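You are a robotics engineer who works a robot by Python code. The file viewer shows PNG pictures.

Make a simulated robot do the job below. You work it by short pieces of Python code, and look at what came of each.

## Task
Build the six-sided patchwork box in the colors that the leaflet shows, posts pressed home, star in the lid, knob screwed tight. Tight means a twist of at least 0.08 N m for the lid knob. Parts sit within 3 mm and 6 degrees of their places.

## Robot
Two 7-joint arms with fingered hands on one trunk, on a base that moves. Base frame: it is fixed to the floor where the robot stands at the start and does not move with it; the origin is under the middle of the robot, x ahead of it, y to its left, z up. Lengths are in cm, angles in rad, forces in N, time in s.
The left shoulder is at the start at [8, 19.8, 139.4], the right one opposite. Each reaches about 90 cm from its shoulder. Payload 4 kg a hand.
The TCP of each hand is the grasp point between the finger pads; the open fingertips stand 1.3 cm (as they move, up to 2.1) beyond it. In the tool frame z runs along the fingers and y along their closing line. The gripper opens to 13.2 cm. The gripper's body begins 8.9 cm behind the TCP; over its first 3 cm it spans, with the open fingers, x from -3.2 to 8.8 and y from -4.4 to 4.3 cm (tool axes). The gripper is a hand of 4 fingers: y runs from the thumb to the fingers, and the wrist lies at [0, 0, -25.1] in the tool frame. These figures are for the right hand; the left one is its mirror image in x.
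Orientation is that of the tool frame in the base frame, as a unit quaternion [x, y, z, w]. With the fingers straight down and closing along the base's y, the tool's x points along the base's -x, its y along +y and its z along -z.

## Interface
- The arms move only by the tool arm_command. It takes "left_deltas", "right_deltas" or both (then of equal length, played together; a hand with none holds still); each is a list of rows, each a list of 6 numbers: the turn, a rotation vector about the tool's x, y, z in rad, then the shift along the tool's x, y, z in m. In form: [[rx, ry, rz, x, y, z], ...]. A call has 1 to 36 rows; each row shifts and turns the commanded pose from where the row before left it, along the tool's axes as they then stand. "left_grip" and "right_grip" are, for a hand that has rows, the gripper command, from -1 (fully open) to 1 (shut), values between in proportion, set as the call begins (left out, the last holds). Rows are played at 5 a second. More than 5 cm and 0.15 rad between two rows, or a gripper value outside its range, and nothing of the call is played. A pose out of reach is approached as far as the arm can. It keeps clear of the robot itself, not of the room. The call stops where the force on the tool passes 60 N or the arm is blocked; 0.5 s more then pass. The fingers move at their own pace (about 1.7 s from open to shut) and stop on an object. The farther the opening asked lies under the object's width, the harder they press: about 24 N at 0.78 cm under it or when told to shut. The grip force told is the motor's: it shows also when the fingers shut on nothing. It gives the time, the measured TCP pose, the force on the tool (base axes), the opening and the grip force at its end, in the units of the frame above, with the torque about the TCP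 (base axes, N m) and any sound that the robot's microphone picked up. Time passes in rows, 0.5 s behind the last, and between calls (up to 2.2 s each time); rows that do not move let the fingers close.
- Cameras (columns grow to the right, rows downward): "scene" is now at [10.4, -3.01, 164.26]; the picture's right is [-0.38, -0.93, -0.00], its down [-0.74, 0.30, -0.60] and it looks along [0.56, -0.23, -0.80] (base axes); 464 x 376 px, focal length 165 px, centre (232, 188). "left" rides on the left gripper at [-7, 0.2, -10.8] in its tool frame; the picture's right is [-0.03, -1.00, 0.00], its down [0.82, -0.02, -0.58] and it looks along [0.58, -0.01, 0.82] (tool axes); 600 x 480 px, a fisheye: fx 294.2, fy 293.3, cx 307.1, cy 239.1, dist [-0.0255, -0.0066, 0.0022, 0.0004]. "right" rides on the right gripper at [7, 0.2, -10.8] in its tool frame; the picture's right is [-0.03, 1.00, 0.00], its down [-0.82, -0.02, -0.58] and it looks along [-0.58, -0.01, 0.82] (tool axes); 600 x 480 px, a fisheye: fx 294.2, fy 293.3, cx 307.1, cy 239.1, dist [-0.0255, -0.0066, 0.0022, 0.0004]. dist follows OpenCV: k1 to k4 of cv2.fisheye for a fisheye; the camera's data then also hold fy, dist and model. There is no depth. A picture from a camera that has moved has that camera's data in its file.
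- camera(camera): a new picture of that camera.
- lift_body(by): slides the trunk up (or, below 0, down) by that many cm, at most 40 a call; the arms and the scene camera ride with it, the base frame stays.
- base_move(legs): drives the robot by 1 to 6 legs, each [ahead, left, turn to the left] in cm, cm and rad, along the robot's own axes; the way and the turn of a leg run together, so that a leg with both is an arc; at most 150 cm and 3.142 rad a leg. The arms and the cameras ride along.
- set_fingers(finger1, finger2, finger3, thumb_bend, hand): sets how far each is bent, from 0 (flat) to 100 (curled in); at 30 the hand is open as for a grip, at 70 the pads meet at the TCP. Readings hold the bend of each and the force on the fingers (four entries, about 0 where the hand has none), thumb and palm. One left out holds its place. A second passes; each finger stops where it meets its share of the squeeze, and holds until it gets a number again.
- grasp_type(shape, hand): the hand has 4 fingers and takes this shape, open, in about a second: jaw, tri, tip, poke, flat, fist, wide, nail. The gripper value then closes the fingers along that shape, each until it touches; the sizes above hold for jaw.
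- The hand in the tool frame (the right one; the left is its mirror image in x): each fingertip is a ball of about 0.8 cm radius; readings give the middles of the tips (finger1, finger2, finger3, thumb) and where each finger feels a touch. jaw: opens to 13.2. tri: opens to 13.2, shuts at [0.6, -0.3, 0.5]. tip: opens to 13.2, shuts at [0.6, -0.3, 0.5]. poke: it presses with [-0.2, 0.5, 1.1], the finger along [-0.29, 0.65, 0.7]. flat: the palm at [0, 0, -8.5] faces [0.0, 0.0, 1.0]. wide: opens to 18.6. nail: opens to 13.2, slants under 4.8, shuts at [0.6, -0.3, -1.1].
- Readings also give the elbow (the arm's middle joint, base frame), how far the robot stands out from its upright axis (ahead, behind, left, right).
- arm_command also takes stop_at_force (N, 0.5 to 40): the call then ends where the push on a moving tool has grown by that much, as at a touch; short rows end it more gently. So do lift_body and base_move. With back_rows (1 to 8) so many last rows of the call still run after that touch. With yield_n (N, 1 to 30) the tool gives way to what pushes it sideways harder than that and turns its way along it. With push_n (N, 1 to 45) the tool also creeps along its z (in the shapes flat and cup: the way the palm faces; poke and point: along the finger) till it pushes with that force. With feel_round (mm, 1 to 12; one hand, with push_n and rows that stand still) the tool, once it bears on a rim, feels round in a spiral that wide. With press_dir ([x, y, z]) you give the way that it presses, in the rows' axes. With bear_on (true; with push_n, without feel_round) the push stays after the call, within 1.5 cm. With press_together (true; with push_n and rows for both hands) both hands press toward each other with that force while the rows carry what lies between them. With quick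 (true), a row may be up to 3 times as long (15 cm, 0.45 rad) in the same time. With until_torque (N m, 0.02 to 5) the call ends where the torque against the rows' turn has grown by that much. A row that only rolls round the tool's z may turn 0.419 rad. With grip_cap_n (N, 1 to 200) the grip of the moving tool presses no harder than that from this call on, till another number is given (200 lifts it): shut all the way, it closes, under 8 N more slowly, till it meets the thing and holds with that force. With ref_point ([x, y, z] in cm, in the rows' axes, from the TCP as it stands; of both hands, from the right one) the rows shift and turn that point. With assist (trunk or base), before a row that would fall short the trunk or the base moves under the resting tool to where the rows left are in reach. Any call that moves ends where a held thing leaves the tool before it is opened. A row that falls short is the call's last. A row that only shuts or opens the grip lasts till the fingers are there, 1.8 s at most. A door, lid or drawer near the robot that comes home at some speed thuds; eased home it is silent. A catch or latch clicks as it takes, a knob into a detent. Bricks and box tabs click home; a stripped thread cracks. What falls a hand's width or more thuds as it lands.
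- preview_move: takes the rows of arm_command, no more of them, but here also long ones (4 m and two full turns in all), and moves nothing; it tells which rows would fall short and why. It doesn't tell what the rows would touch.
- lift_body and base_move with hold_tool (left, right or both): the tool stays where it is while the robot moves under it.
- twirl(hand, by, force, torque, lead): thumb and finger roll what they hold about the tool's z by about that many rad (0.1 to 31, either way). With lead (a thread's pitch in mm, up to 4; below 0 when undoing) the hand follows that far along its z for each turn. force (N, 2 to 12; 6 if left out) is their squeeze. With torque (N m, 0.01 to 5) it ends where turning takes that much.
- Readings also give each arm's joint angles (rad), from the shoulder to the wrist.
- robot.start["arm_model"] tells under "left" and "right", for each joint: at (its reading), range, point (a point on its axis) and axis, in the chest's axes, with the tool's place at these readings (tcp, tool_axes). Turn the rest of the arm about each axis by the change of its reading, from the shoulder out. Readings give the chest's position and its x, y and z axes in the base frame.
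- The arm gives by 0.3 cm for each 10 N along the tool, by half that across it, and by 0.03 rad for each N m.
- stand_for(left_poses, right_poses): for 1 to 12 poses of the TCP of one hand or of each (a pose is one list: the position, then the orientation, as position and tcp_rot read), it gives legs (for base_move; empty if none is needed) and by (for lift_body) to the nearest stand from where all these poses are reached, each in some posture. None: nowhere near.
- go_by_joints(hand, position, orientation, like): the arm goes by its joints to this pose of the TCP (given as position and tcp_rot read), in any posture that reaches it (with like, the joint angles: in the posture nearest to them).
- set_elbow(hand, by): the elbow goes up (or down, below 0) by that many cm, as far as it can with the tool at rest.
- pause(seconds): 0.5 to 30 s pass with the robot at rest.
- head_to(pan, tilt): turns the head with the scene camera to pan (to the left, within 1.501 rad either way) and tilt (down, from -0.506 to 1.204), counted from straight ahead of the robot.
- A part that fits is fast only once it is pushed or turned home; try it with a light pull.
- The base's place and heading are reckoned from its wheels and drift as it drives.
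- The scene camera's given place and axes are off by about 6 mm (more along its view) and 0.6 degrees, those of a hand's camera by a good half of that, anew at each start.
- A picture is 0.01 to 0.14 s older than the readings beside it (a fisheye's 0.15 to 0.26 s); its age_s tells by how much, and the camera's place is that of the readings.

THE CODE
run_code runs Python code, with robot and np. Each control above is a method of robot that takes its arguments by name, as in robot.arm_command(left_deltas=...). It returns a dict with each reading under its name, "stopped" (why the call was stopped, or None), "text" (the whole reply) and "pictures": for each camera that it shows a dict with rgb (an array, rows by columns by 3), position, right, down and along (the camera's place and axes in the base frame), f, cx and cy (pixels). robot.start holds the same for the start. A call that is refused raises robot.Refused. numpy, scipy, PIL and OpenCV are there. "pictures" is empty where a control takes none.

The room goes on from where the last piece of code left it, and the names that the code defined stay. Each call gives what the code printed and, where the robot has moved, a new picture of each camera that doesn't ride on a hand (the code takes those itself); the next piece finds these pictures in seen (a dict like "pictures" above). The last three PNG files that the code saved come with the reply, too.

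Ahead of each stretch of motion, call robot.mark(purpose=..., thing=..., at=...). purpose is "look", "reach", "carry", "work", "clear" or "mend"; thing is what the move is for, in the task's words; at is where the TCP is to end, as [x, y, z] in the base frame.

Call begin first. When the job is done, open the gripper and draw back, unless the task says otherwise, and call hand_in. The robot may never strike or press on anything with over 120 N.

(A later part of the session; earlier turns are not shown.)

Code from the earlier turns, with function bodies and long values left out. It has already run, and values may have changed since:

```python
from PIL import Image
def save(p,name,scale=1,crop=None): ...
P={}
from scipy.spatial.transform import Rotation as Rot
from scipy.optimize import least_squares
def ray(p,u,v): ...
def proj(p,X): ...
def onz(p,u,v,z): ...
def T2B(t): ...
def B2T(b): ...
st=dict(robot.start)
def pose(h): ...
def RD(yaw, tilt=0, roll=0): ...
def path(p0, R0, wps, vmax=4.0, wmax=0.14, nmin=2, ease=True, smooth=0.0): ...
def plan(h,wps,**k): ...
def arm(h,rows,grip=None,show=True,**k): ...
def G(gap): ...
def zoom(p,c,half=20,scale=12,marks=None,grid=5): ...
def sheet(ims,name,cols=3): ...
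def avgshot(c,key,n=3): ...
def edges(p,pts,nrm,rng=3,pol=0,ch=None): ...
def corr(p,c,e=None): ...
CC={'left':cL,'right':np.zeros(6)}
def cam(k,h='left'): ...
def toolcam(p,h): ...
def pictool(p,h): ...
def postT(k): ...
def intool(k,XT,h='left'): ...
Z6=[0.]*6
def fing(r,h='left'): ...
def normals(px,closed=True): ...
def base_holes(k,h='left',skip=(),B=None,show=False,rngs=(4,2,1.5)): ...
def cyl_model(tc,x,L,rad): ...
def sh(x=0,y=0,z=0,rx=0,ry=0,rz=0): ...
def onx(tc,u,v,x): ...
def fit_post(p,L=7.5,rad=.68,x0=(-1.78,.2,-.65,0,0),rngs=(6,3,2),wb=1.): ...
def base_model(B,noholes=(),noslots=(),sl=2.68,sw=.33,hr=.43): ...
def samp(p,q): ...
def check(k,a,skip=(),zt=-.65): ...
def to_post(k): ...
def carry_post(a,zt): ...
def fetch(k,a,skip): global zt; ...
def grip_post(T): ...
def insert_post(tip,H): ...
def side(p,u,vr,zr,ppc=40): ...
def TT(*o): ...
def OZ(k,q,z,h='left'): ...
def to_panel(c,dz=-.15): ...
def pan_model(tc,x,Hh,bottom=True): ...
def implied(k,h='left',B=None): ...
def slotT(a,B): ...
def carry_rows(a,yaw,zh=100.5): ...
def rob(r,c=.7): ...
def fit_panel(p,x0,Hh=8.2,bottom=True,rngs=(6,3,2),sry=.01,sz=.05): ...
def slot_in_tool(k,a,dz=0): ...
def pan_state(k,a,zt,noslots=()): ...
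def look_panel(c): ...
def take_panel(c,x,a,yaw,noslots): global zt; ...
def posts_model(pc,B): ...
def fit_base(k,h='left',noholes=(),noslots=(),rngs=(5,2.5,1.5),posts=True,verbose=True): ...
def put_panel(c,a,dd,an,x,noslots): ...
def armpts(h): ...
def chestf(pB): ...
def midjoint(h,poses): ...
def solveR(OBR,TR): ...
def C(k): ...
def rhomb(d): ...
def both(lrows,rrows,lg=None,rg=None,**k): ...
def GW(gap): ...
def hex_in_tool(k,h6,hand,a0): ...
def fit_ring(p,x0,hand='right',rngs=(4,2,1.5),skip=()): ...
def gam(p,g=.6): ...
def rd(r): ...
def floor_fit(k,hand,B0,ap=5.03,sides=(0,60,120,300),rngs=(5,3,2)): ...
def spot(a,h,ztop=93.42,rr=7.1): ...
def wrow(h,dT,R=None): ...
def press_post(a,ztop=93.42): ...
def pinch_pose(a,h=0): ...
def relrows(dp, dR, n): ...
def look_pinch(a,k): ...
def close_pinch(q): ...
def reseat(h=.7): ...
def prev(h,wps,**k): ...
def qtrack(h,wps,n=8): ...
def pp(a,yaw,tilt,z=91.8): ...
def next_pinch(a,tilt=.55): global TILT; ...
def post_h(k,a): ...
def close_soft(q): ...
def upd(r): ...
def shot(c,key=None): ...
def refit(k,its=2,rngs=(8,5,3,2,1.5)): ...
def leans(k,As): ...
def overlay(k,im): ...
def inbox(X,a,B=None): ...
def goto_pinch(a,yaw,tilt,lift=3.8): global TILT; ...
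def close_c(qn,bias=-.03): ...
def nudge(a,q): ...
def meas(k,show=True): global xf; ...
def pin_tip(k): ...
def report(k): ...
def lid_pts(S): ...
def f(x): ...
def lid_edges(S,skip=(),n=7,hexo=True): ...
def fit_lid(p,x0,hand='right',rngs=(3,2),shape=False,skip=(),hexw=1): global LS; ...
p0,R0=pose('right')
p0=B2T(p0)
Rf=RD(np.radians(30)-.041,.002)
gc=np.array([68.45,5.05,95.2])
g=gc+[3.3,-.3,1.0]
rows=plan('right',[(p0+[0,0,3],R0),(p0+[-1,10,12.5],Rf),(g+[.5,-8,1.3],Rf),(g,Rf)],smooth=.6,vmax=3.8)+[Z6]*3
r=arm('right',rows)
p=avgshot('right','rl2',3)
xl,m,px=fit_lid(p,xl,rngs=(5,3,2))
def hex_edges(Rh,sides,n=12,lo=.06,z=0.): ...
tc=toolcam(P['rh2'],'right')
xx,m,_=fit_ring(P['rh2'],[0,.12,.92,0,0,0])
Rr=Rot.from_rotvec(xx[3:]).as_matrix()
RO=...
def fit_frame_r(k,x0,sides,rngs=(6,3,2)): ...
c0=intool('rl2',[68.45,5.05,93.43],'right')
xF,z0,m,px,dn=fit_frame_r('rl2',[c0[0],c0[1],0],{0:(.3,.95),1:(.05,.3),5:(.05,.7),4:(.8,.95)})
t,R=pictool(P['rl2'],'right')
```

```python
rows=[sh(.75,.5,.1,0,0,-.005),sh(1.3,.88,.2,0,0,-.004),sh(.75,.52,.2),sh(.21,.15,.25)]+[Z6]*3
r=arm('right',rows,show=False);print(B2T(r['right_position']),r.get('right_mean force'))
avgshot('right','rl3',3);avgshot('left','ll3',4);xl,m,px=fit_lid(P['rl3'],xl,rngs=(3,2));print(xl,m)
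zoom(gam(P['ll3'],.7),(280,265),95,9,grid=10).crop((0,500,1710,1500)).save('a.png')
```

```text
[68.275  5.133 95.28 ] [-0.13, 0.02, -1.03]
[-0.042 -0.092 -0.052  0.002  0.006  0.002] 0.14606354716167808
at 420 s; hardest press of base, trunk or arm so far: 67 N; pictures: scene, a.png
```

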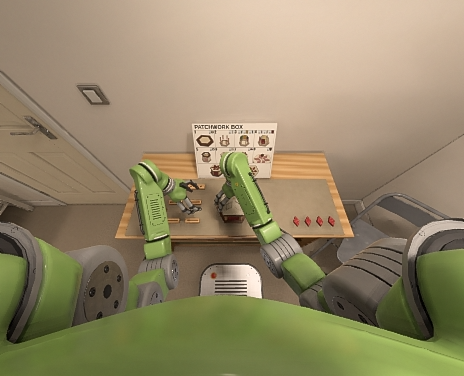

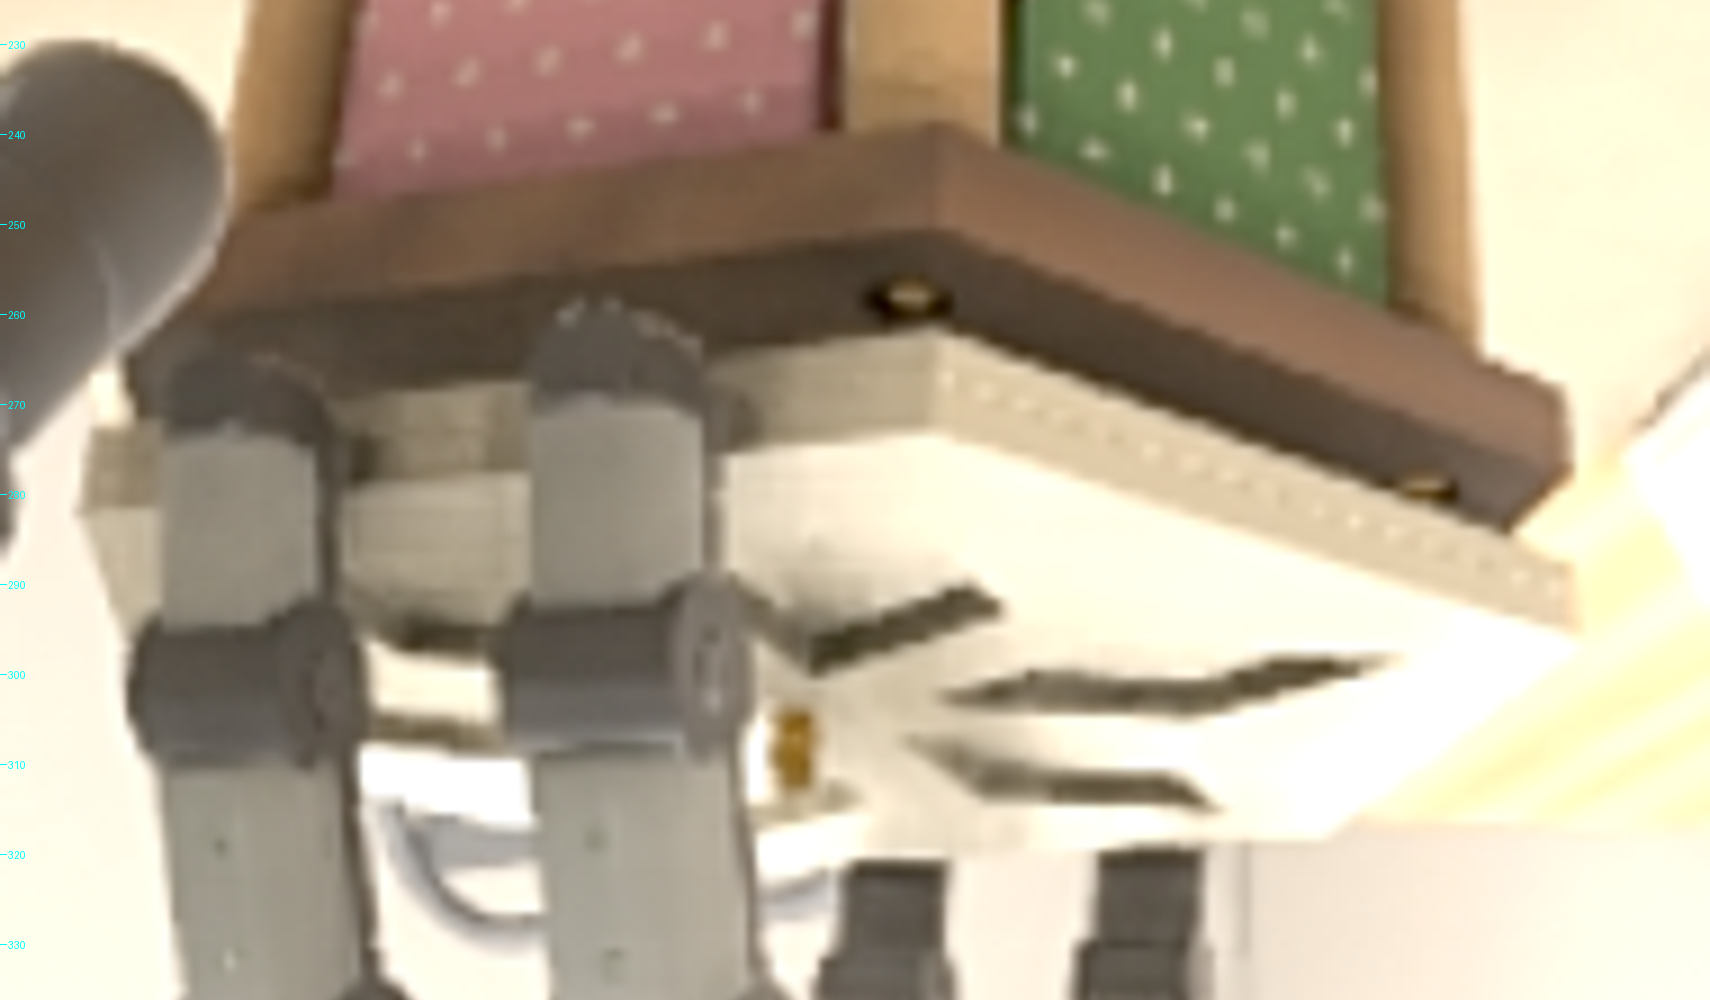

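```python
def prism(x,Rh,th,spec):
    # x: u,v,ztop,ang ; returns world points and 3D edge directions
    V=lambda a,z:np.array([x[0]+Rh*np.cos(np.radians(a)+x[3]),x[1]+Rh*np.sin(np.radians(a)+x[3]),x[2]-z*th])
    pts=[];ds=[]
    for (a,za),(b,zb),s0,s1,n in spec:
        A,B_=V(a,za),V(b,zb)
        for s_ in np.linspace(s0,s1,n): pts.append(A+(B_-A)*s_);ds.append((B_-A)/np.linalg.norm(B_-A))
    return np.array(pts),np.array(ds)
def fit_prism(k,x0,Rh,th,spec,prior=None,rngs=(3,2,1.5),freeth=False):
    pc=cam(k);x=np.r_[x0,th]
    def md(x):
        pts,ds=prism(x,Rh,x[4],spec);px=proj(pc,T2B(pts));d=proj(pc,T2B(pts+.01*ds))-px;d/=np.linalg.norm(d,axis=1)[:,None];return px,np.c_[-d[:,1],d[:,0]]
    for rng in rngs:
        px,n=md(x);e,w=edges(pc,px,n,rng,0);ok=w>2
        s=least_squares(lambda x:np.r_[rob(((md(x)[0]-e)*n).sum(1),.4)[ok],(x[4]-th)/(.1 if freeth else .003),(prior(x) if prior else [])],x);x=s.x
    J=s.jac;sd=np.sqrt(np.diag(np.linalg.inv(J.T@J)))*.25
    return x,sd,np.median(np.abs(s.fun)),md(x)[0][ok]
SF=[((90,0),(30,0),.05,.95,14),((90,1),(30,1),.05,.6,10),((90,0),(150,0),.05,.8,14),((90,1),(150,1),.05,.75,12),((30,0),(30,1),.25,.75,4),((90,0),(90,1),.25,.75,4),((30,0),(330,0),.03,.15,3)]
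SL=[((90,0),(30,0),.05,.9,14),((90,1),(30,1),.05,.8,14),((90,0),(150,0),.04,.2,5),((90,1),(150,1),.04,.2,5),((90,0),(150,0),.47,.62,4),((90,1),(150,1),.47,.62,4),((90,0),(150,0),.92,.98,2),((90,1),(150,1),.91,.95,2),((150,0),(150,1),.2,.8,5),((30,0),(30,1),.25,.75,4),((90,0),(90,1),.25,.75,4),((150,0),(210,0),.05,.3,5)]
def side(k,zl):
    pc=cam(k)
    xF,sF,mF,pF=fit_prism(k,[68.45,5.05,93.43,-.04],RO,1.02,SF,rngs=(5,3,2,1.5),prior=lambda x:[(x[2]-93.43)/.6,(x[3]+.04)/.02])
    xL,sL,mL,pL=fit_prism(k,[xF[0],xF[1],xF[2]+zl,xF[3]],RO,.95,SL,freeth=True)
    print('frame',xF.round(3),sF.round(3),round(mF,2));print('lid  ',xL.round(3),sL.round(3),round(mL,2));print('lid-frame',(xL-xF)[:4].round(3))
    zoom(gam(P[k],.7),(280,265),95,9,np.vstack([pF,pL]),grid=10).crop((0,500,1710,1400)).save('a.png');return xF,xL
xF,xL=side('ll3',1.9)
```

```text
frame [68.287  5.273 93.57  -0.038  1.02 ] [0.017 0.046 0.023 0.002 0.001] 0.13
lid   [68.372  5.301 95.405 -0.032  0.887] [0.011 0.031 0.014 0.002 0.007] 0.2
lid-frame [0.084 0.028 1.835 0.007]
at 420 s; hardest press of base, trunk or arm so far: 67 N; pictures: a.png
```

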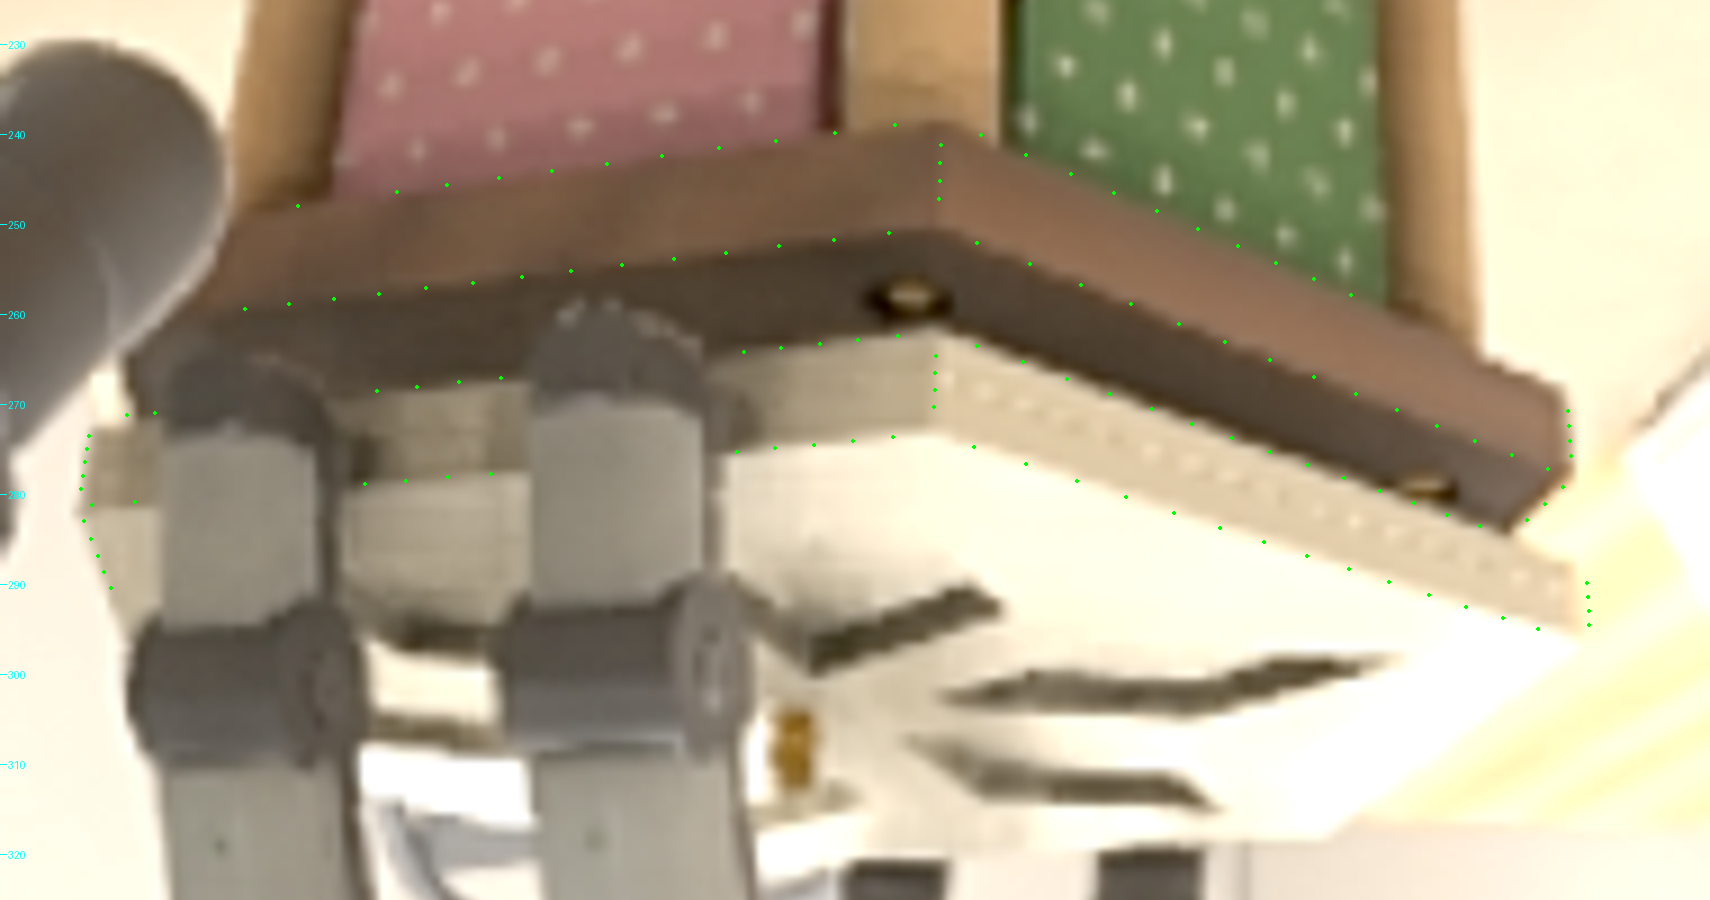

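```python
r=arm('right',[wrow('right',[-.015,0,-.13])]*3+[Z6]*2,stop_at_force=1.0,show=False);print(B2T(r['right_position']),r.get('right_mean force'),r['right_contact_force'],r['stopped'])
f=r.get('right_mean force') or r['right_contact_force']
avgshot('left','ll3',2);xF,xL=side('ll3',1.45)
if not r['stopped'] and abs(xL-xF)[0]<.16:
    robot.mark(purpose='clear',thing='lid',at=st['right_position'])
    r=arm('right',[Z6]*4,GW(16.4),show=False);print(r['right_finger_gap'],r['right_finger forces'],r.get('right_mean force'))
    avgshot('left','ll4',2);avgshot('right','rl4',3)
    x4,m,px=fit_lid(P['rl4'],xl+[0,0,.55,0,0,0],rngs=(6,4,2));t,R=pictool(P['rl4'],'right');print(x4,m,B2T(t+R@x4[:3]))
    sheet([zoom(gam(P['ll4'],.8),(280,240),90,5,grid=0),zoom(P['rl4'],(312,190),190,2,px,grid=0)],'b.png',2)
```

```text
[68.25   5.036 94.85 ] [-0.19, 0.19, -1.44] [0.3, -0.5, -0.7] None
frame [68.36   5.217 93.519 -0.035  1.02 ] [0.017 0.048 0.024 0.002 0.001] 0.17
lid   [68.326  5.314 95.07  -0.027  0.88 ] [0.012 0.038 0.016 0.002 0.007] 0.17
lid-frame [-0.035  0.097  1.551  0.007]
16.56 [0.0, 0.1, 0.0, 0.1, 0.0, 0.1] [-0.12, 0.03, -0.25]
[-0.155 -0.039  0.538 -0.001 -0.009 -0.003] 0.13773599933394184 [68.311  5.021 94.351]
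at 423 s; hardest press of base, trunk or arm so far: 67 N; pictures: scene, a.png, b.png
```

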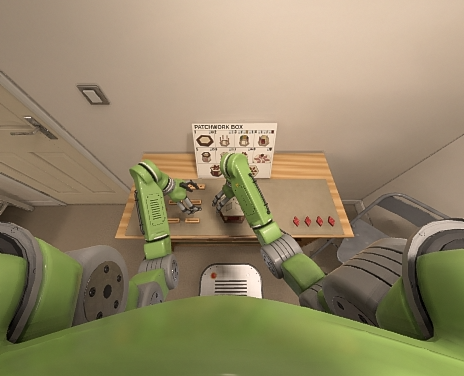

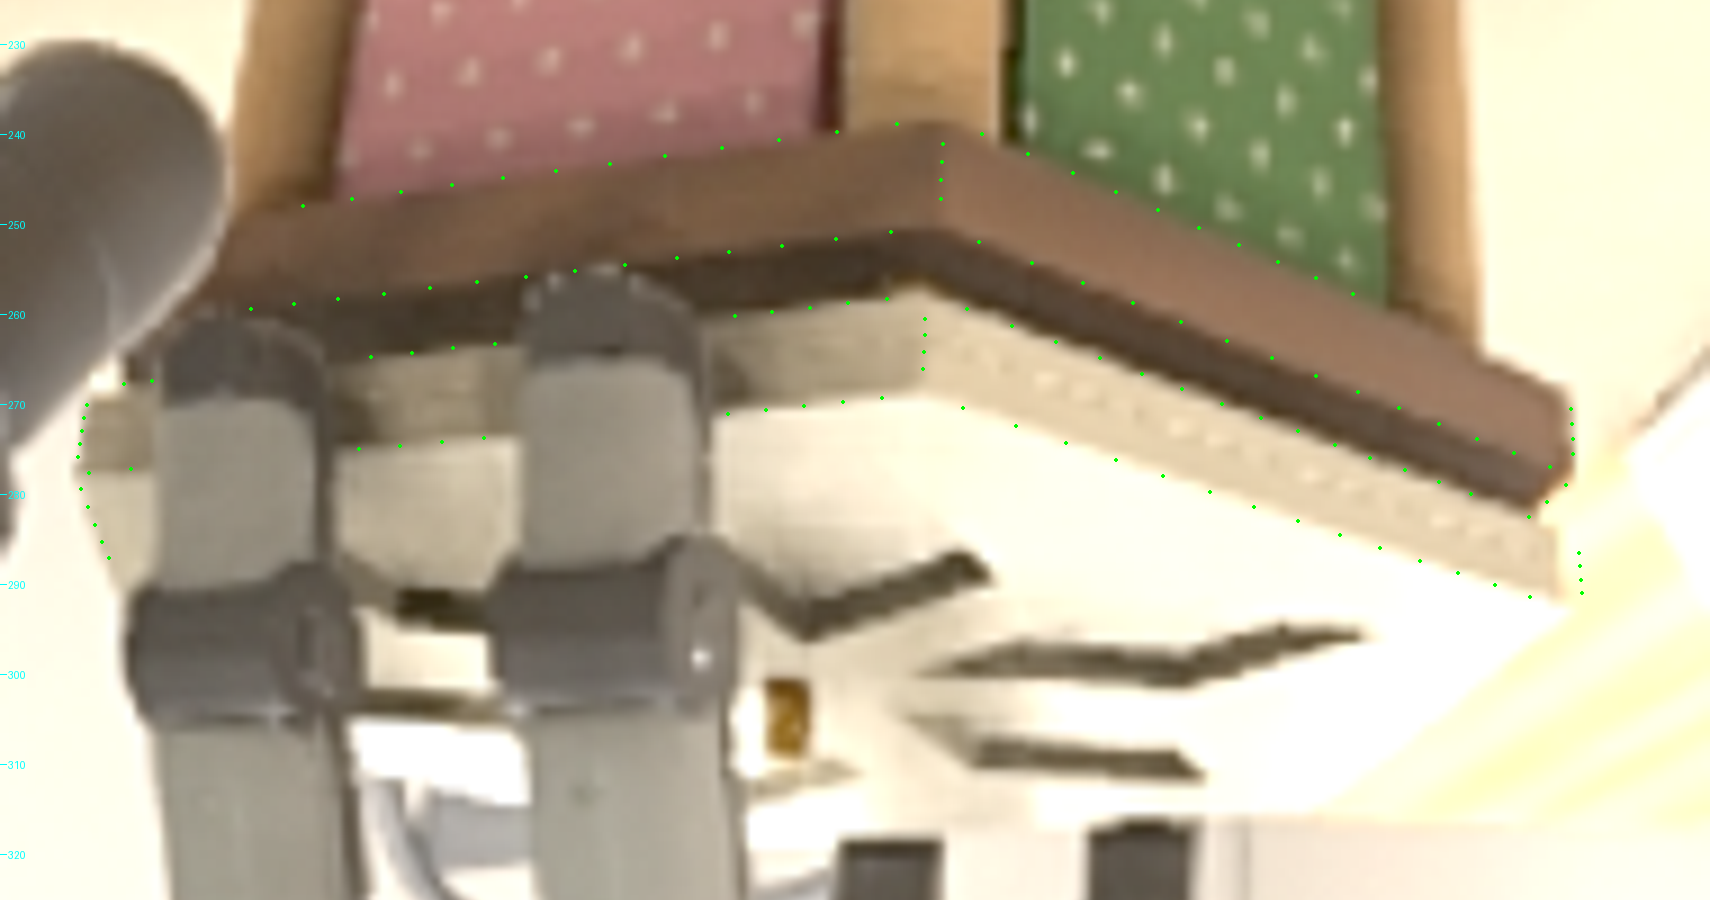

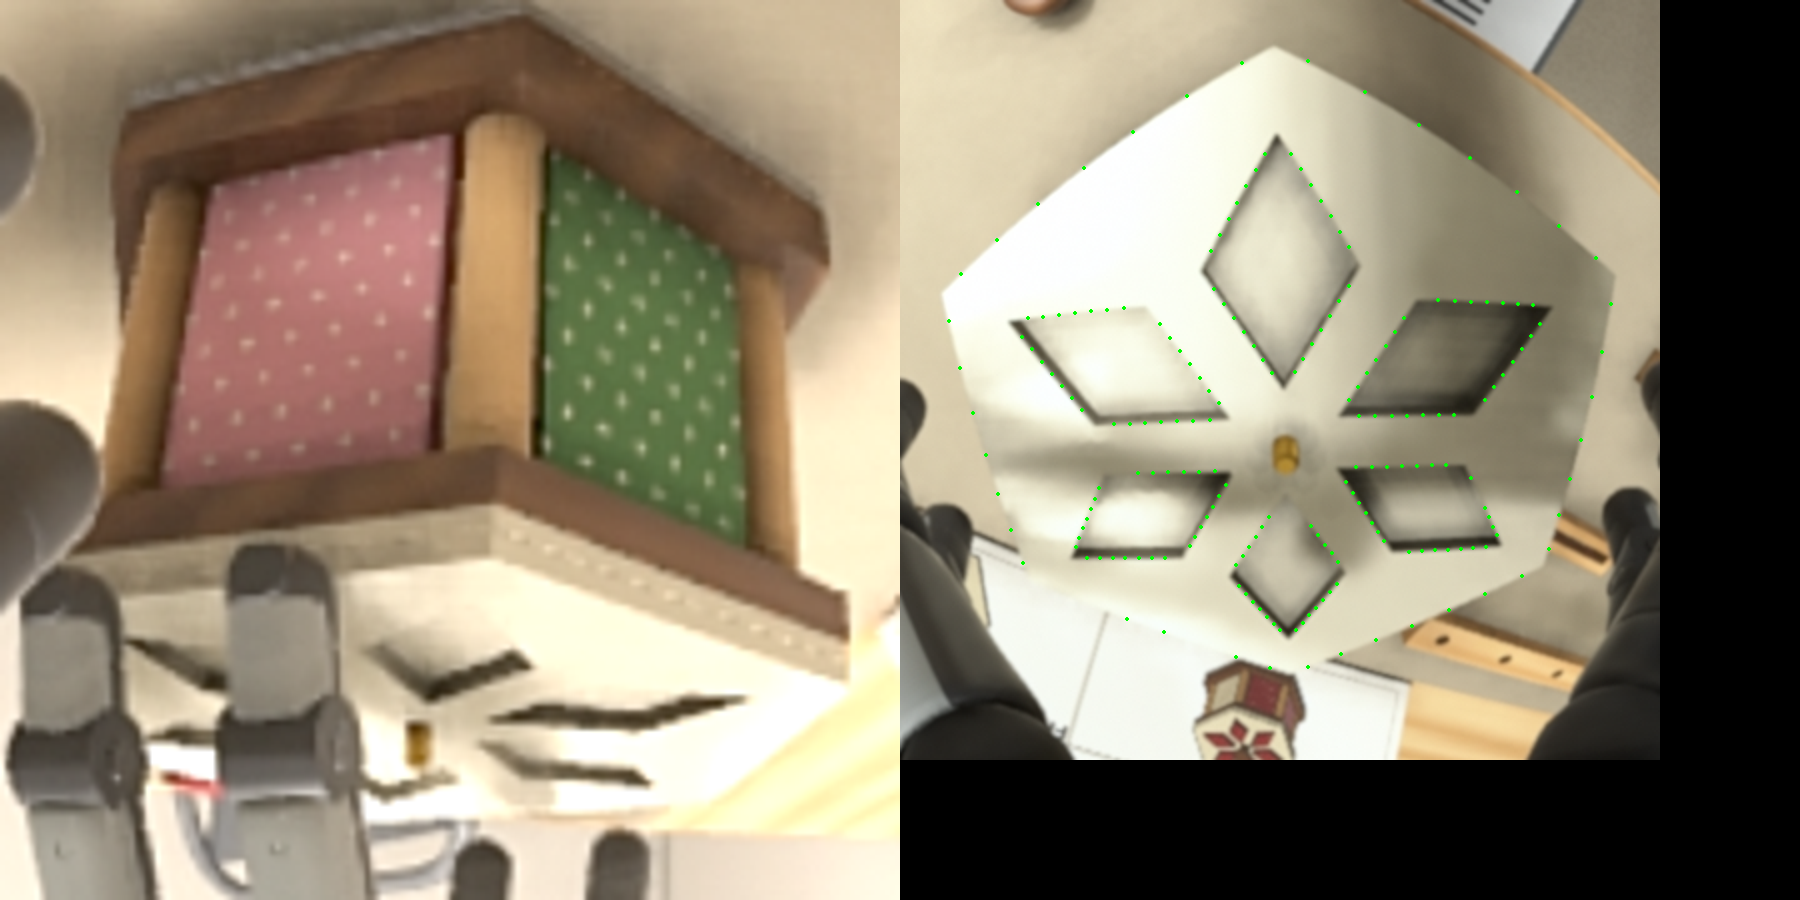

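```python
LID=np.array([68.35,5.07,94.33,-.035])
print([k for k in P if not k.startswith('r')])
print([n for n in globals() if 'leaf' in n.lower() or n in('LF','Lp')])
sheet([Image.fromarray(gam(P[k],1.)['rgb'].astype(np.uint8)).resize((930,744),Image.LANCZOS) for k in('q90','q30')],'a.png',2)
zoom(P['s_l'],(234,165),55,9).save('b.png')
```

```text
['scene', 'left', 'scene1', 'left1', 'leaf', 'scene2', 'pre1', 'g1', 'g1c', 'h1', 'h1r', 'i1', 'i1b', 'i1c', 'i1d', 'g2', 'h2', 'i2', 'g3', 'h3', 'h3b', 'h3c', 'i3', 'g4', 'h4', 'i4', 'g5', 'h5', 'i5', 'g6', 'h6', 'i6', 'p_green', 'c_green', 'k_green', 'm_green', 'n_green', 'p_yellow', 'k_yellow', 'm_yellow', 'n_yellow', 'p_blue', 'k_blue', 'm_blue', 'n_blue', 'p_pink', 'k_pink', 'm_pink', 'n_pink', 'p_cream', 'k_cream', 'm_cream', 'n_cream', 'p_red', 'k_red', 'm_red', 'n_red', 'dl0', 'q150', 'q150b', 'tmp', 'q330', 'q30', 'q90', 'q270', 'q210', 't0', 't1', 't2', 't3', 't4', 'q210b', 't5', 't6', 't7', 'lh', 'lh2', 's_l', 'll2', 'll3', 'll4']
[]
at 423 s; hardest press of base, trunk or arm so far: 67 N; pictures: a.png, b.png
```

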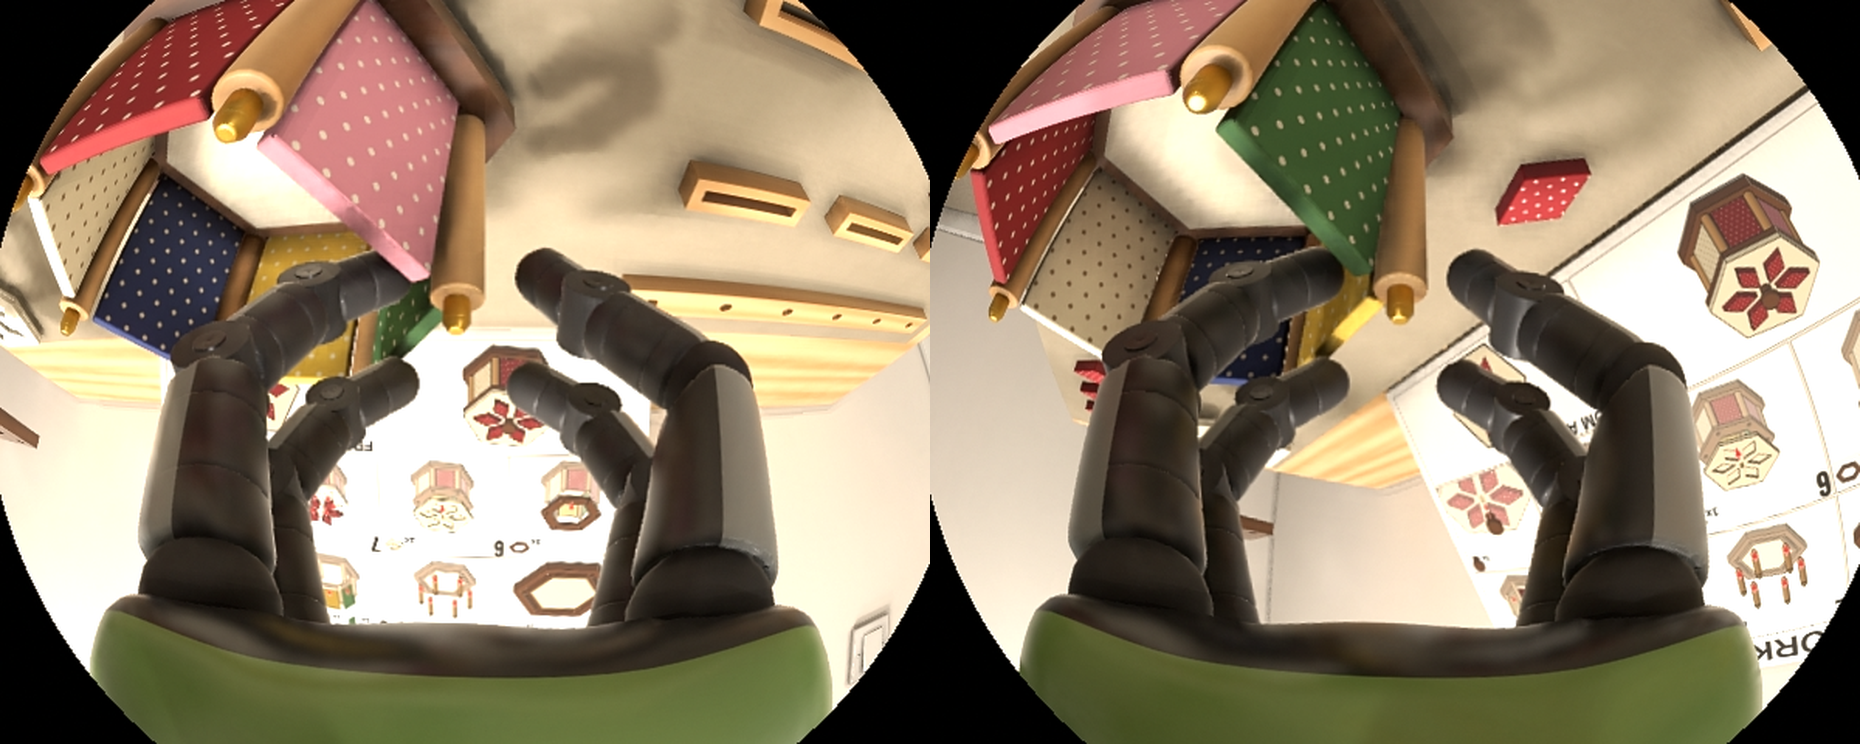

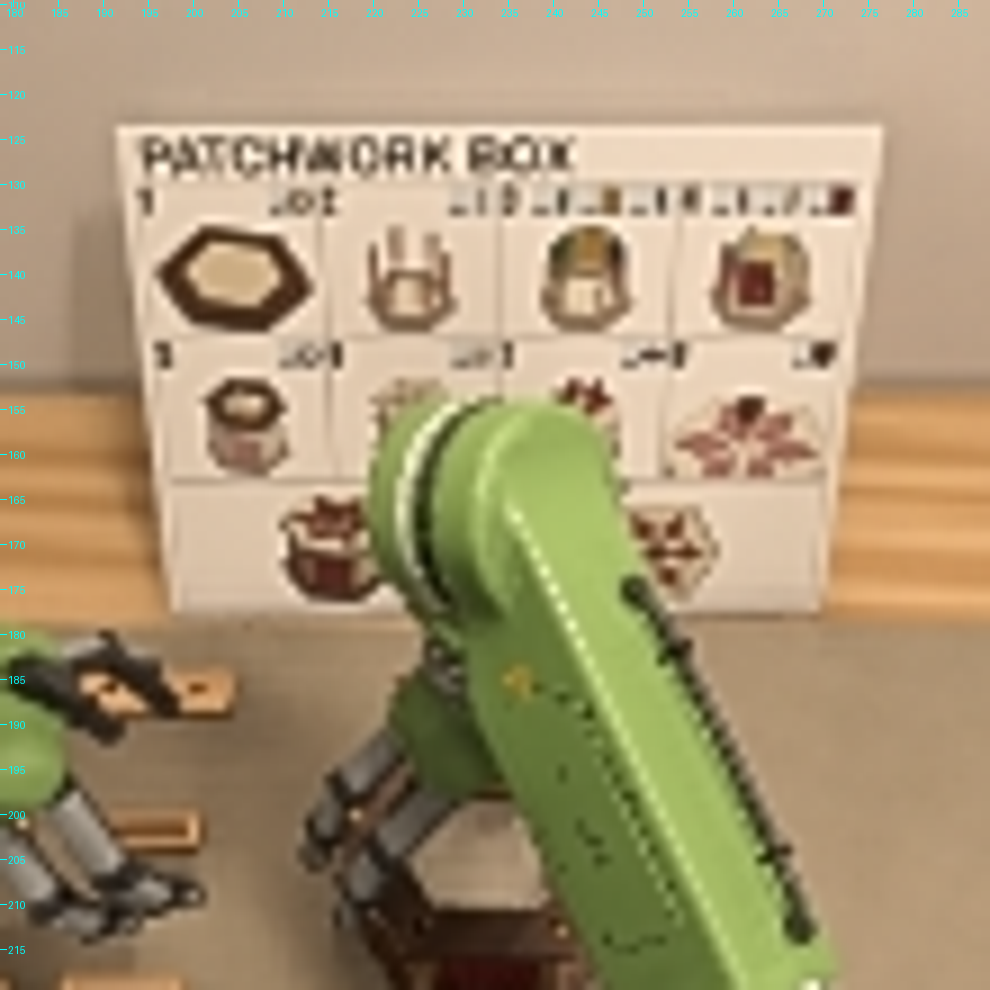

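```python
S_=corr(P['s_l'],CC['scene']) if 'scene' in CC else P['s_l']
f9=lambda x,y:(179+x/9-.5,110+y/9-.5)
bl,br=[B2T(onz(S_,*f9(*q_),83.0)) for q_ in((171,612),(822,611))];print('bottom',bl,br)
for q_,b in(((116,126),bl),((884,125),br)):
    d=B2T(ray(S_,*f9(*q_)));c=B2T(S_['position']);print('top',c+d*(b[1]-c[1])/d[1])
d1,d2=[B2T(ray(S_,*f9(*q_))) for q_ in((116,126),(884,125))];c=B2T(S_['position'])
for z in(100,104,108,112):
    a=c+d1*(z-c[2])/d1[2];b=c+d2*(z-c[2])/d2[2];print(z,a.round(1),b.round(1),round(np.linalg.norm(a-b),1),round(np.linalg.norm(bl-br),1))
pc=cam('q30');g155=lambda x,y:((x-930)/1.55,y/1.55)
print('edge on table',[B2T(onz(pc,*g155(*q_),83.0)).round(1).tolist() for q_ in((1812,97),(1700,170),(1560,270),(1388,392))])
d=B2T(ray(pc,*g155(1487,640)));c=B2T(pc['position']);v0=B2T(onz(pc,*g155(1388,392),83.0))[1];print('right edge pt',c+d*(v0-c[1])/d[1])
print('diamond',[B2T(onz(pc,*g155(*q_),83.98)).round(2).tolist() for q_ in((1590,173),(1563,215),(1500,225),(1521,180))])
tc=toolcam(P['q90'],'left')
def onx(q_,x):
    d=ray(tc,q_[0]/1.55,q_[1]/1.55);return (tc['position']+d*(x-tc['position'][0])/d[0]).round(1)
print('DIP',onx((310,272),-2.6),onx((595,283),-2.6),'PIP',onx((208,343),-2.7),'outer',[onx(q_,-2.0).tolist() for q_ in((172,355),(150,450),(140,540),(752,368),(778,560),(745,350))])
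```

```text
bottom [88.816 26.719 83.   ] [ 88.48  -15.611  83.   ]
top [104.619  26.719 108.054]
top [103.091 -15.611 109.03 ]
100 [114.6  29.6 100. ] [114.3 -19.4 100. ] 48.9 42.3
104 [109.7  28.1 104. ] [109.3 -17.7 104. ] 45.8 42.3
108 [104.7  26.7 108. ] [104.4 -16.  108. ] 42.8 42.3
112 [ 99.7  25.3 112. ] [ 99.4 -14.4 112. ] 39.7 42.3
edge on table [[88.2, 22.4, 83.0], [87.6, 14.6, 83.0], [87.4, 4.4, 83.0], [87.1, -15.2, 83.0]]
right edge pt [ 97.402 -15.238 104.579]
diamond [[82.67, 10.74, 83.98], [83.54, 8.12, 83.98], [81.54, 5.81, 83.98], [80.52, 8.51, 83.98]]
DIP [-2.6  3.7 -0.9] [-2.6 -3.  -1.3] PIP [-2.7  4.8 -4.3] outer [[-2.0, 6.4, -3.7], [-2.0, 5.2, -6.5], [-2.0, 4.4, -8.2], [-2.0, -6.2, -3.7], [-2.0, -4.4, -8.3], [-2.0, -6.4, -3.0]]
at 423 s; hardest press of base, trunk or arm so far: 67 N; pictures: none, as the robot has not moved
```

```python
DI=[(61.3,-26.05,1),(61.2,-31.8,-7),(61.1,-37.6,-2),(61.1,-43.5,2)]
d=DI[0];p0,R0=pose('right');p0=B2T(p0);Rd=RD(np.radians(d[2]));g=np.array([d[0],d[1],86.4])
w=[(p0+[0,-1,3.],R0),(p0+[-2,-14,2.5],RD(np.radians(15))),(g+[0,1,4],Rd),(g,Rd)]
print(midjoint('right',[(T2B(a),b) for a,b in w]).round(2))
robot.mark(purpose='reach',thing='diamond',at=T2B([d[0],d[1],84.4]).tolist())
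rows=plan('right',w,smooth=.5,vmax=3.8)+[Z6]*3
t=robot.preview_move(right_deltas=rows)['text'];assert t.startswith('every row'),t
ps=path(*pose('right'),[(T2B(a),b) for a,b in w],smooth=.5,vmax=3.8);print(np.array([B2T(a) for a,b in ps]).round(1)[:6])
```

```text
[[  4.23 -21.43  -0.45  -0.24   2.71   0.36   0.  ]
 [  0.09 -20.6   -0.12  -0.48   2.71   0.26   0.  ]
 [  0.34 -16.43   0.41  -0.51   2.37   0.25   0.  ]
 [  1.25 -16.6    0.44  -0.45   2.2    0.33   0.  ]]
[[ 68.2   4.5  95.9]
 [ 68.    2.8  97.4]
 [ 67.6  -0.4  97.6]
 [ 67.   -3.8  97.5]
 [ 66.5  -7.2  97.3]
 [ 65.8 -10.4  96.6]]
at 423 s; hardest press of base, trunk or arm so far: 67 N; pictures: scene
```

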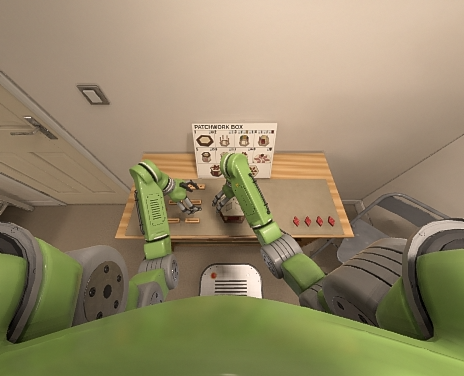

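```python
r=arm('right',[wrow('right',[0,0,1.2]),wrow('right',[0,-.2,1.4])],show=False)
p0,R0=pose('right');p0=B2T(p0)
w=[(p0+[-.5,-10,.3],RD(np.radians(20))),(p0+[-2.5,-20,-1.5],RD(np.radians(10))),(g+[0,.5,2.5],Rd),(g,Rd)]
rows=plan('right',w,smooth=.5,vmax=3.8)+[Z6]*3
t=robot.preview_move(right_deltas=rows)['text'];assert t.startswith('every row'),t
r=arm('right',rows,GW(2.8),grip_cap_n=24);fing(r,'right')
p=avgshot('right','rd0',3);save(p,'a.png',2)
```

```text
t=427.3 stop=None
 right T[ 61.42 -26.02  86.59] F[0.5 0.5 0.1] M[-0.01  0.02  0.  ] gap 2.82 gf 0.1
{'left_mean force': [-0.1, -0.02, -0.24], 'right_mean force': [-0.12, 0.09, 0.18], "right joints allow a turn about the tool's z of": [2.793, -3.491], 'hardest press of base, trunk or arm so far': '67 N', 'stops so far': 2}
{'finger_gap': 2.82, 'finger_force': 0.1, 'bend': [62.0, 62.0, 62.0, 61.0], 'finger forces': [0.1, 0.0, 0.0, 0.0, 0.0, 0.0], 'fingertips': [[1.69, 2.17, 0.49], [-1.88, 2.15, 0.56], [-1.8, -2.21, 0.44], [1.83, -2.19, 0.47]]}
at 427 s; hardest press of base, trunk or arm so far: 67 N; pictures: scene, a.png
```

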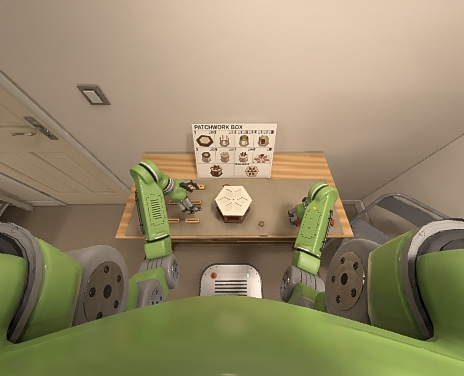

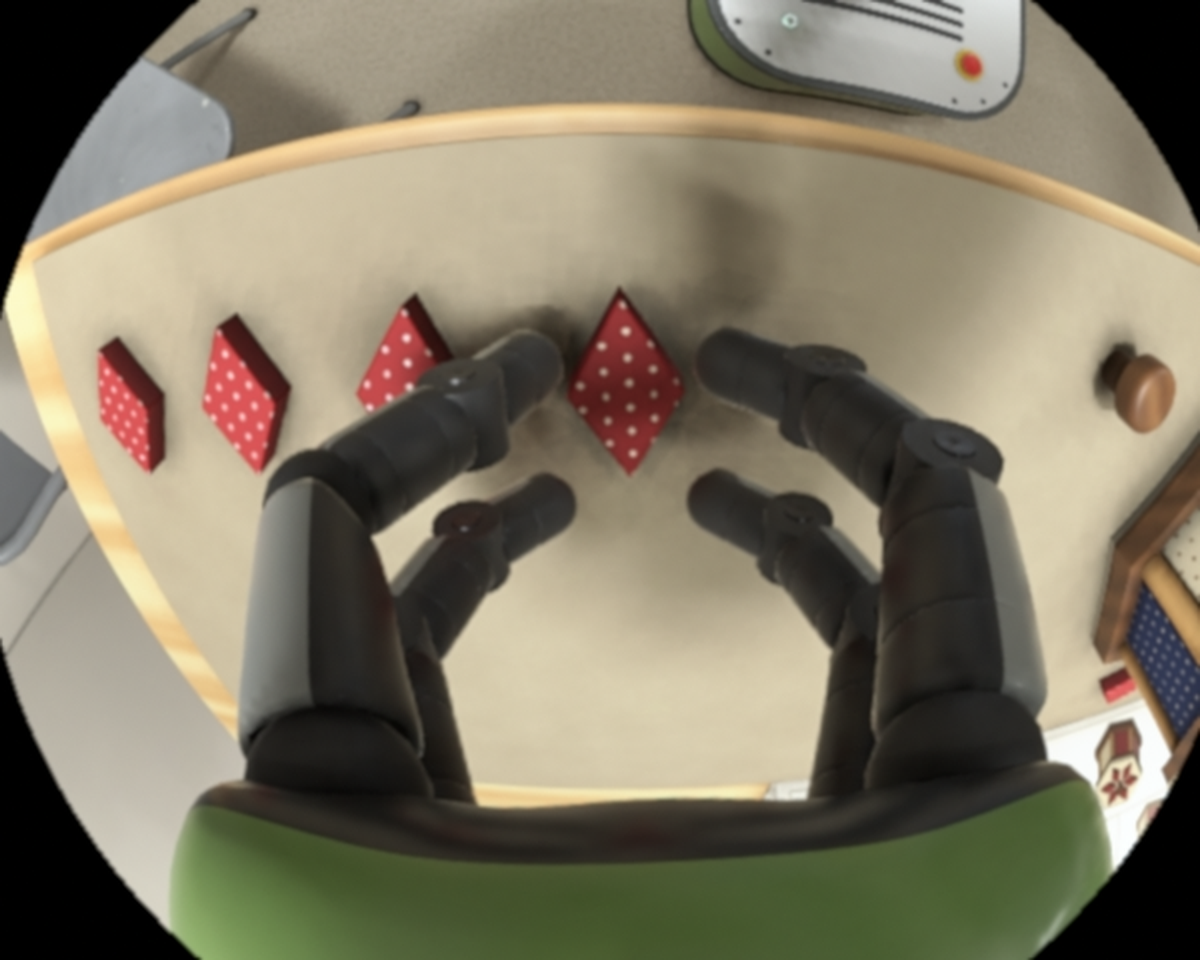

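```python
DS=np.array([2.53,1.46,1.05])
REDN=np.array([1,-.6,-.4])
def dia_model(x,tc,S=None,n=8,lo=.12):
    a,b,h=DS if S is None else S;R=Rot.from_rotvec(x[3:6]).as_matrix();V=np.array([[a,0,0],[0,b,0],[-a,0,0],[0,-b,0]],float)@R.T+x[:3];dn=R[:,2]
    pts=[];nr=[];tag=[]
    for i in range(4):
        A,B_=V[i],V[(i+1)%4];nn=np.cross(B_-A,dn);nn/=np.linalg.norm(nn);nn*=np.sign(nn@((A+B_)/2-x[:3]));vis=nn@(tc['position']-A)>0
        for s_ in np.linspace(lo,1-lo,n):
            q_=A+(B_-A)*s_;pts.append(q_+(h*dn if vis else 0));nr.append(nn);tag.append(0)
            pts.append(q_);nr.append(nn);tag.append(1 if vis and nn@(tc['position']-A)*h/np.linalg.norm(tc['position']-A)**2*294>2.5 else -1)
    pts=np.array(pts);px=proj(tc,pts);d=proj(tc,pts+.01*np.cross(np.array(nr),dn))-px;d/=np.linalg.norm(d,axis=1)[:,None];nn=np.c_[-d[:,1],d[:,0]]
    nn*=np.sign(((proj(tc,pts+.01*np.array(nr))-px)*nn).sum(1))[:,None]
    return px,nn,np.array(tag)
def dia_obs(p,px,n,tag,rng,dark=75):
    e,w=edges(p,px,n,rng,-1,REDN);e2,w2=edges(p,px,n,min(rng,2),-1,[1,0,0]);e[tag==1]=e2[tag==1];w[tag==1]=w2[tag==1]
    o=samp(p,e+3*n);i=samp(p,e-2.5*n)
    ok=(w>3)&(tag>=0)&((tag==1)|((o.mean(1)>dark)&(o[:,0]<1.45*o[:,1])))&(i[:,0]>1.35*i[:,1])
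    return e,ok
def fit_dia(p,x0,hand,sig=(9,9,.1,.01,.01,9),rngs=(8,4,2),shape=False,dark=75):
    tc=toolcam(p,hand);x=np.array(x0,float);x0=x.copy()
    if shape: x=np.r_[x,DS]
    for rng in rngs:
        px,n,tag=dia_model(x,tc,x[6:] if shape else None);e,ok=dia_obs(p,px,n,tag,rng,dark)
        s=least_squares(lambda x:np.r_[rob(((dia_model(x,tc,x[6:] if shape else None)[0]-e)*n).sum(1),.6)[ok],(x[:6]-x0)/np.array(sig)*.3],x);x=s.x
    return x,np.median(np.abs(s.fun[:-6])),dia_model(x,tc,x[6:] if shape else None)[0][ok]
def dia_guess(k,d,hand,z=83.97):
    c=intool(k,[d[0],d[1],z],hand);e=intool(k,[d[0]+np.cos(np.radians(d[2])),d[1]+np.sin(np.radians(d[2])),z],hand)-c;dn=intool(k,[d[0],d[1],z-1],hand)-c
    if e[0]<0:e=-e
    return np.r_[c,Rot.from_matrix(np.c_[e,np.cross(dn,e),dn]).as_rotvec()]
def toT(k,x,hand):
    t,R=pictool(P[k],hand);e=B2T(R@Rot.from_rotvec(x[3:6]).as_matrix()[:,0]);return np.r_[B2T(t+R@x[:3]),(np.degrees(np.arctan2(e[1],e[0]))+45)%180-45]
allpx=[]
for d in DI:
    x,m,px=fit_dia(P['rd0'],dia_guess('rd0',d,'right'),'right',shape=True,sig=(9,9,.02,.005,.005,9));allpx.append(px);print(x.round(3),round(m,2),len(px),toT('rd0',x,'right').round(2))
px=np.vstack(allpx);sheet([zoom(P['rd0'],(312,192),55,8,px),zoom(P['rd0'],(95,195),55,8,px)],'a.png',2)
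```

```text
[-0.139 -0.077  2.531 -0.004  0.003 -0.046  2.352  1.343  1.942] 0.07 17 [ 61.61 -26.33  83.97   3.97]
[ 0.286 -5.631  2.555 -0.004  0.003  0.12   2.901  1.739  0.179] 0.13 13 [ 61.31 -31.89  83.97  -5.57]
[  0.498 -11.631   2.579  -0.003   0.007   0.06    2.593   1.509   0.97 ] 0.17 48 [ 61.24 -37.9   83.97  -2.12]
[  0.669 -17.381   2.604  -0.004   0.002  -0.035   2.629   1.484   0.992] 0.12 48 [ 61.2  -43.65  83.97   3.35]
at 427 s; hardest press of base, trunk or arm so far: 67 N; pictures: a.png
```

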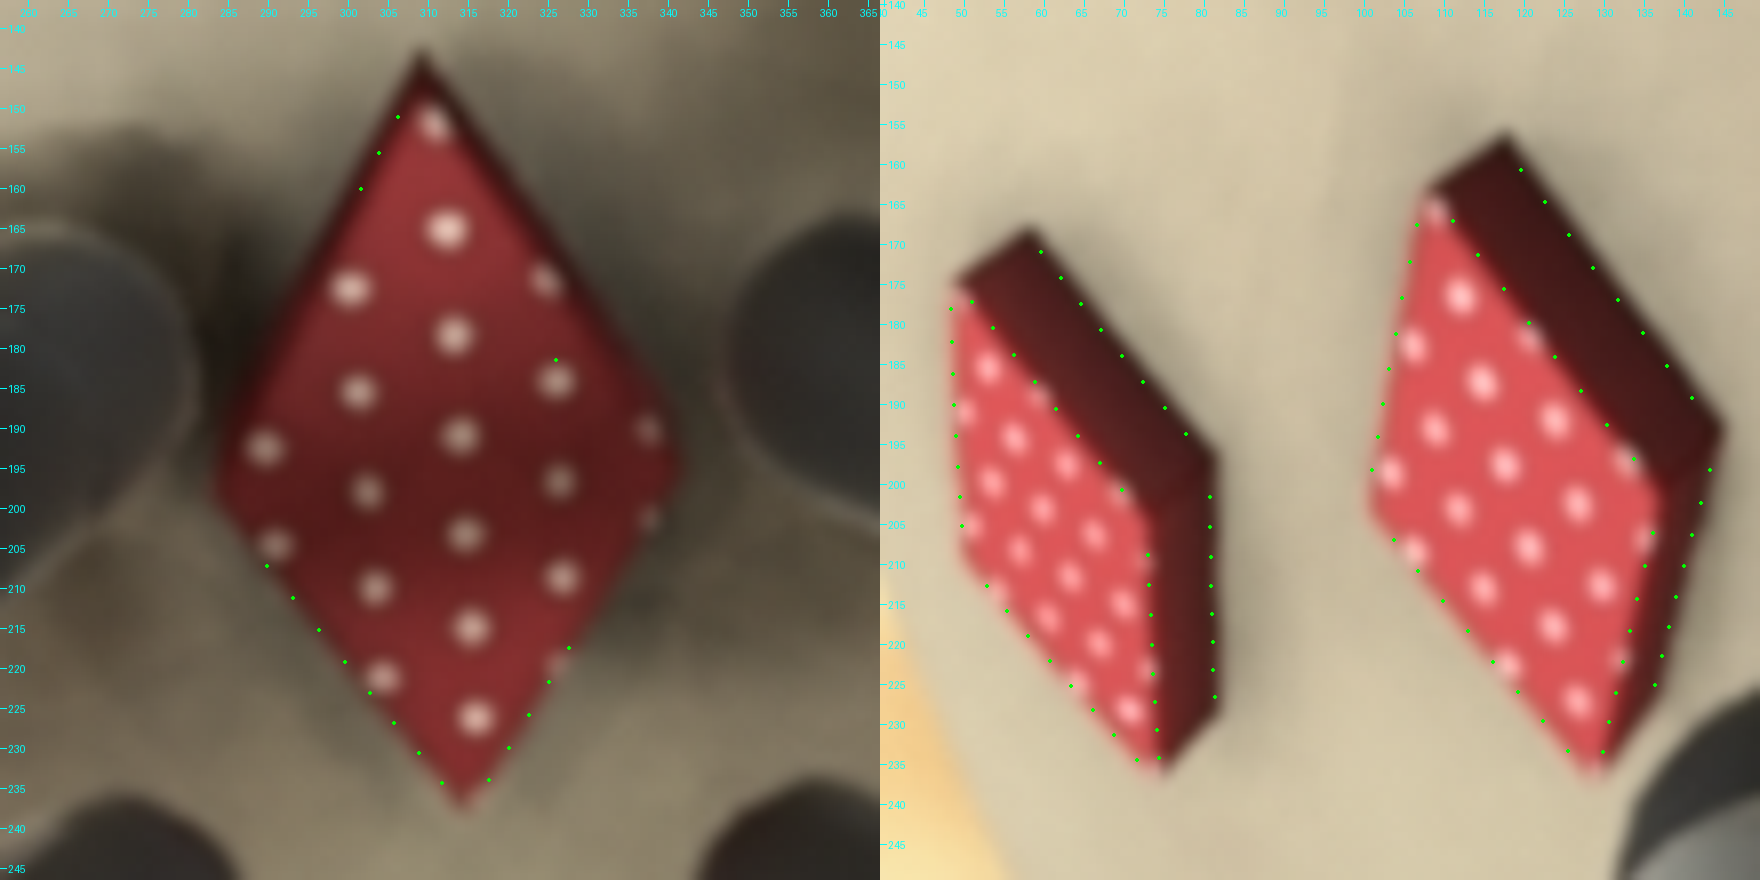

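```python
def dia_obs(p,px,n,tag,rng,dark=55):
    e,w=edges(p,px,n,rng,1,[0,1,0]);e2,w2=edges(p,px,n,min(rng,2),-1,[1,-1,0]);e[tag==1]=e2[tag==1];w[tag==1]=w2[tag==1]
    o=samp(p,e+2.5*n);i=samp(p,e-2.5*n);i1=samp(p,e-1.2*n)
    ok=(w>3)&(tag>=0)&((tag==1)|((o[:,1]>dark)&(o[:,0]<1.45*o[:,1])&(o[:,0]>1.03*o[:,2])))&(i[:,0]>1.7*i[:,1])&((tag==0)|(i1[:,0]>1.9*i1[:,1]))
    return e,ok
allpx=[]
for j,d in enumerate(DI):
    x,m,px=fit_dia(P['rd0'],dia_guess('rd0',d,'right'),'right',shape=j>1,sig=(9,9,.02,.005,.005,9),rngs=(6,4,2,2));allpx.append(px);print(x.round(3),round(m,2),len(px),toT('rd0',x,'right').round(2))
    if j==0: xd=x
px=np.vstack(allpx);sheet([zoom(P['rd0'],(312,192),55,8,px),zoom(P['rd0'],(95,195),55,8,px)],'a.png',2)
```

```text
[ 0.201 -0.114  2.503 -0.006 -0.006 -0.014] 0.42 31 [ 61.27 -26.38  84.     2.12]
[ 0.756 -5.541  2.555 -0.004  0.004  0.139] 0.1 12 [ 60.84 -31.82  83.97  -6.65]
[  0.477 -11.624   2.579  -0.001   0.004   0.05    2.638   1.505   1.099] 0.11 44 [ 61.26 -37.89  83.97  -1.54]
[  0.667 -17.365   2.604  -0.004   0.003  -0.038   2.656   1.509   1.087] 0.15 46 [ 61.2  -43.63  83.97   3.48]
at 427 s; hardest press of base, trunk or arm so far: 67 N; pictures: a.png
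```

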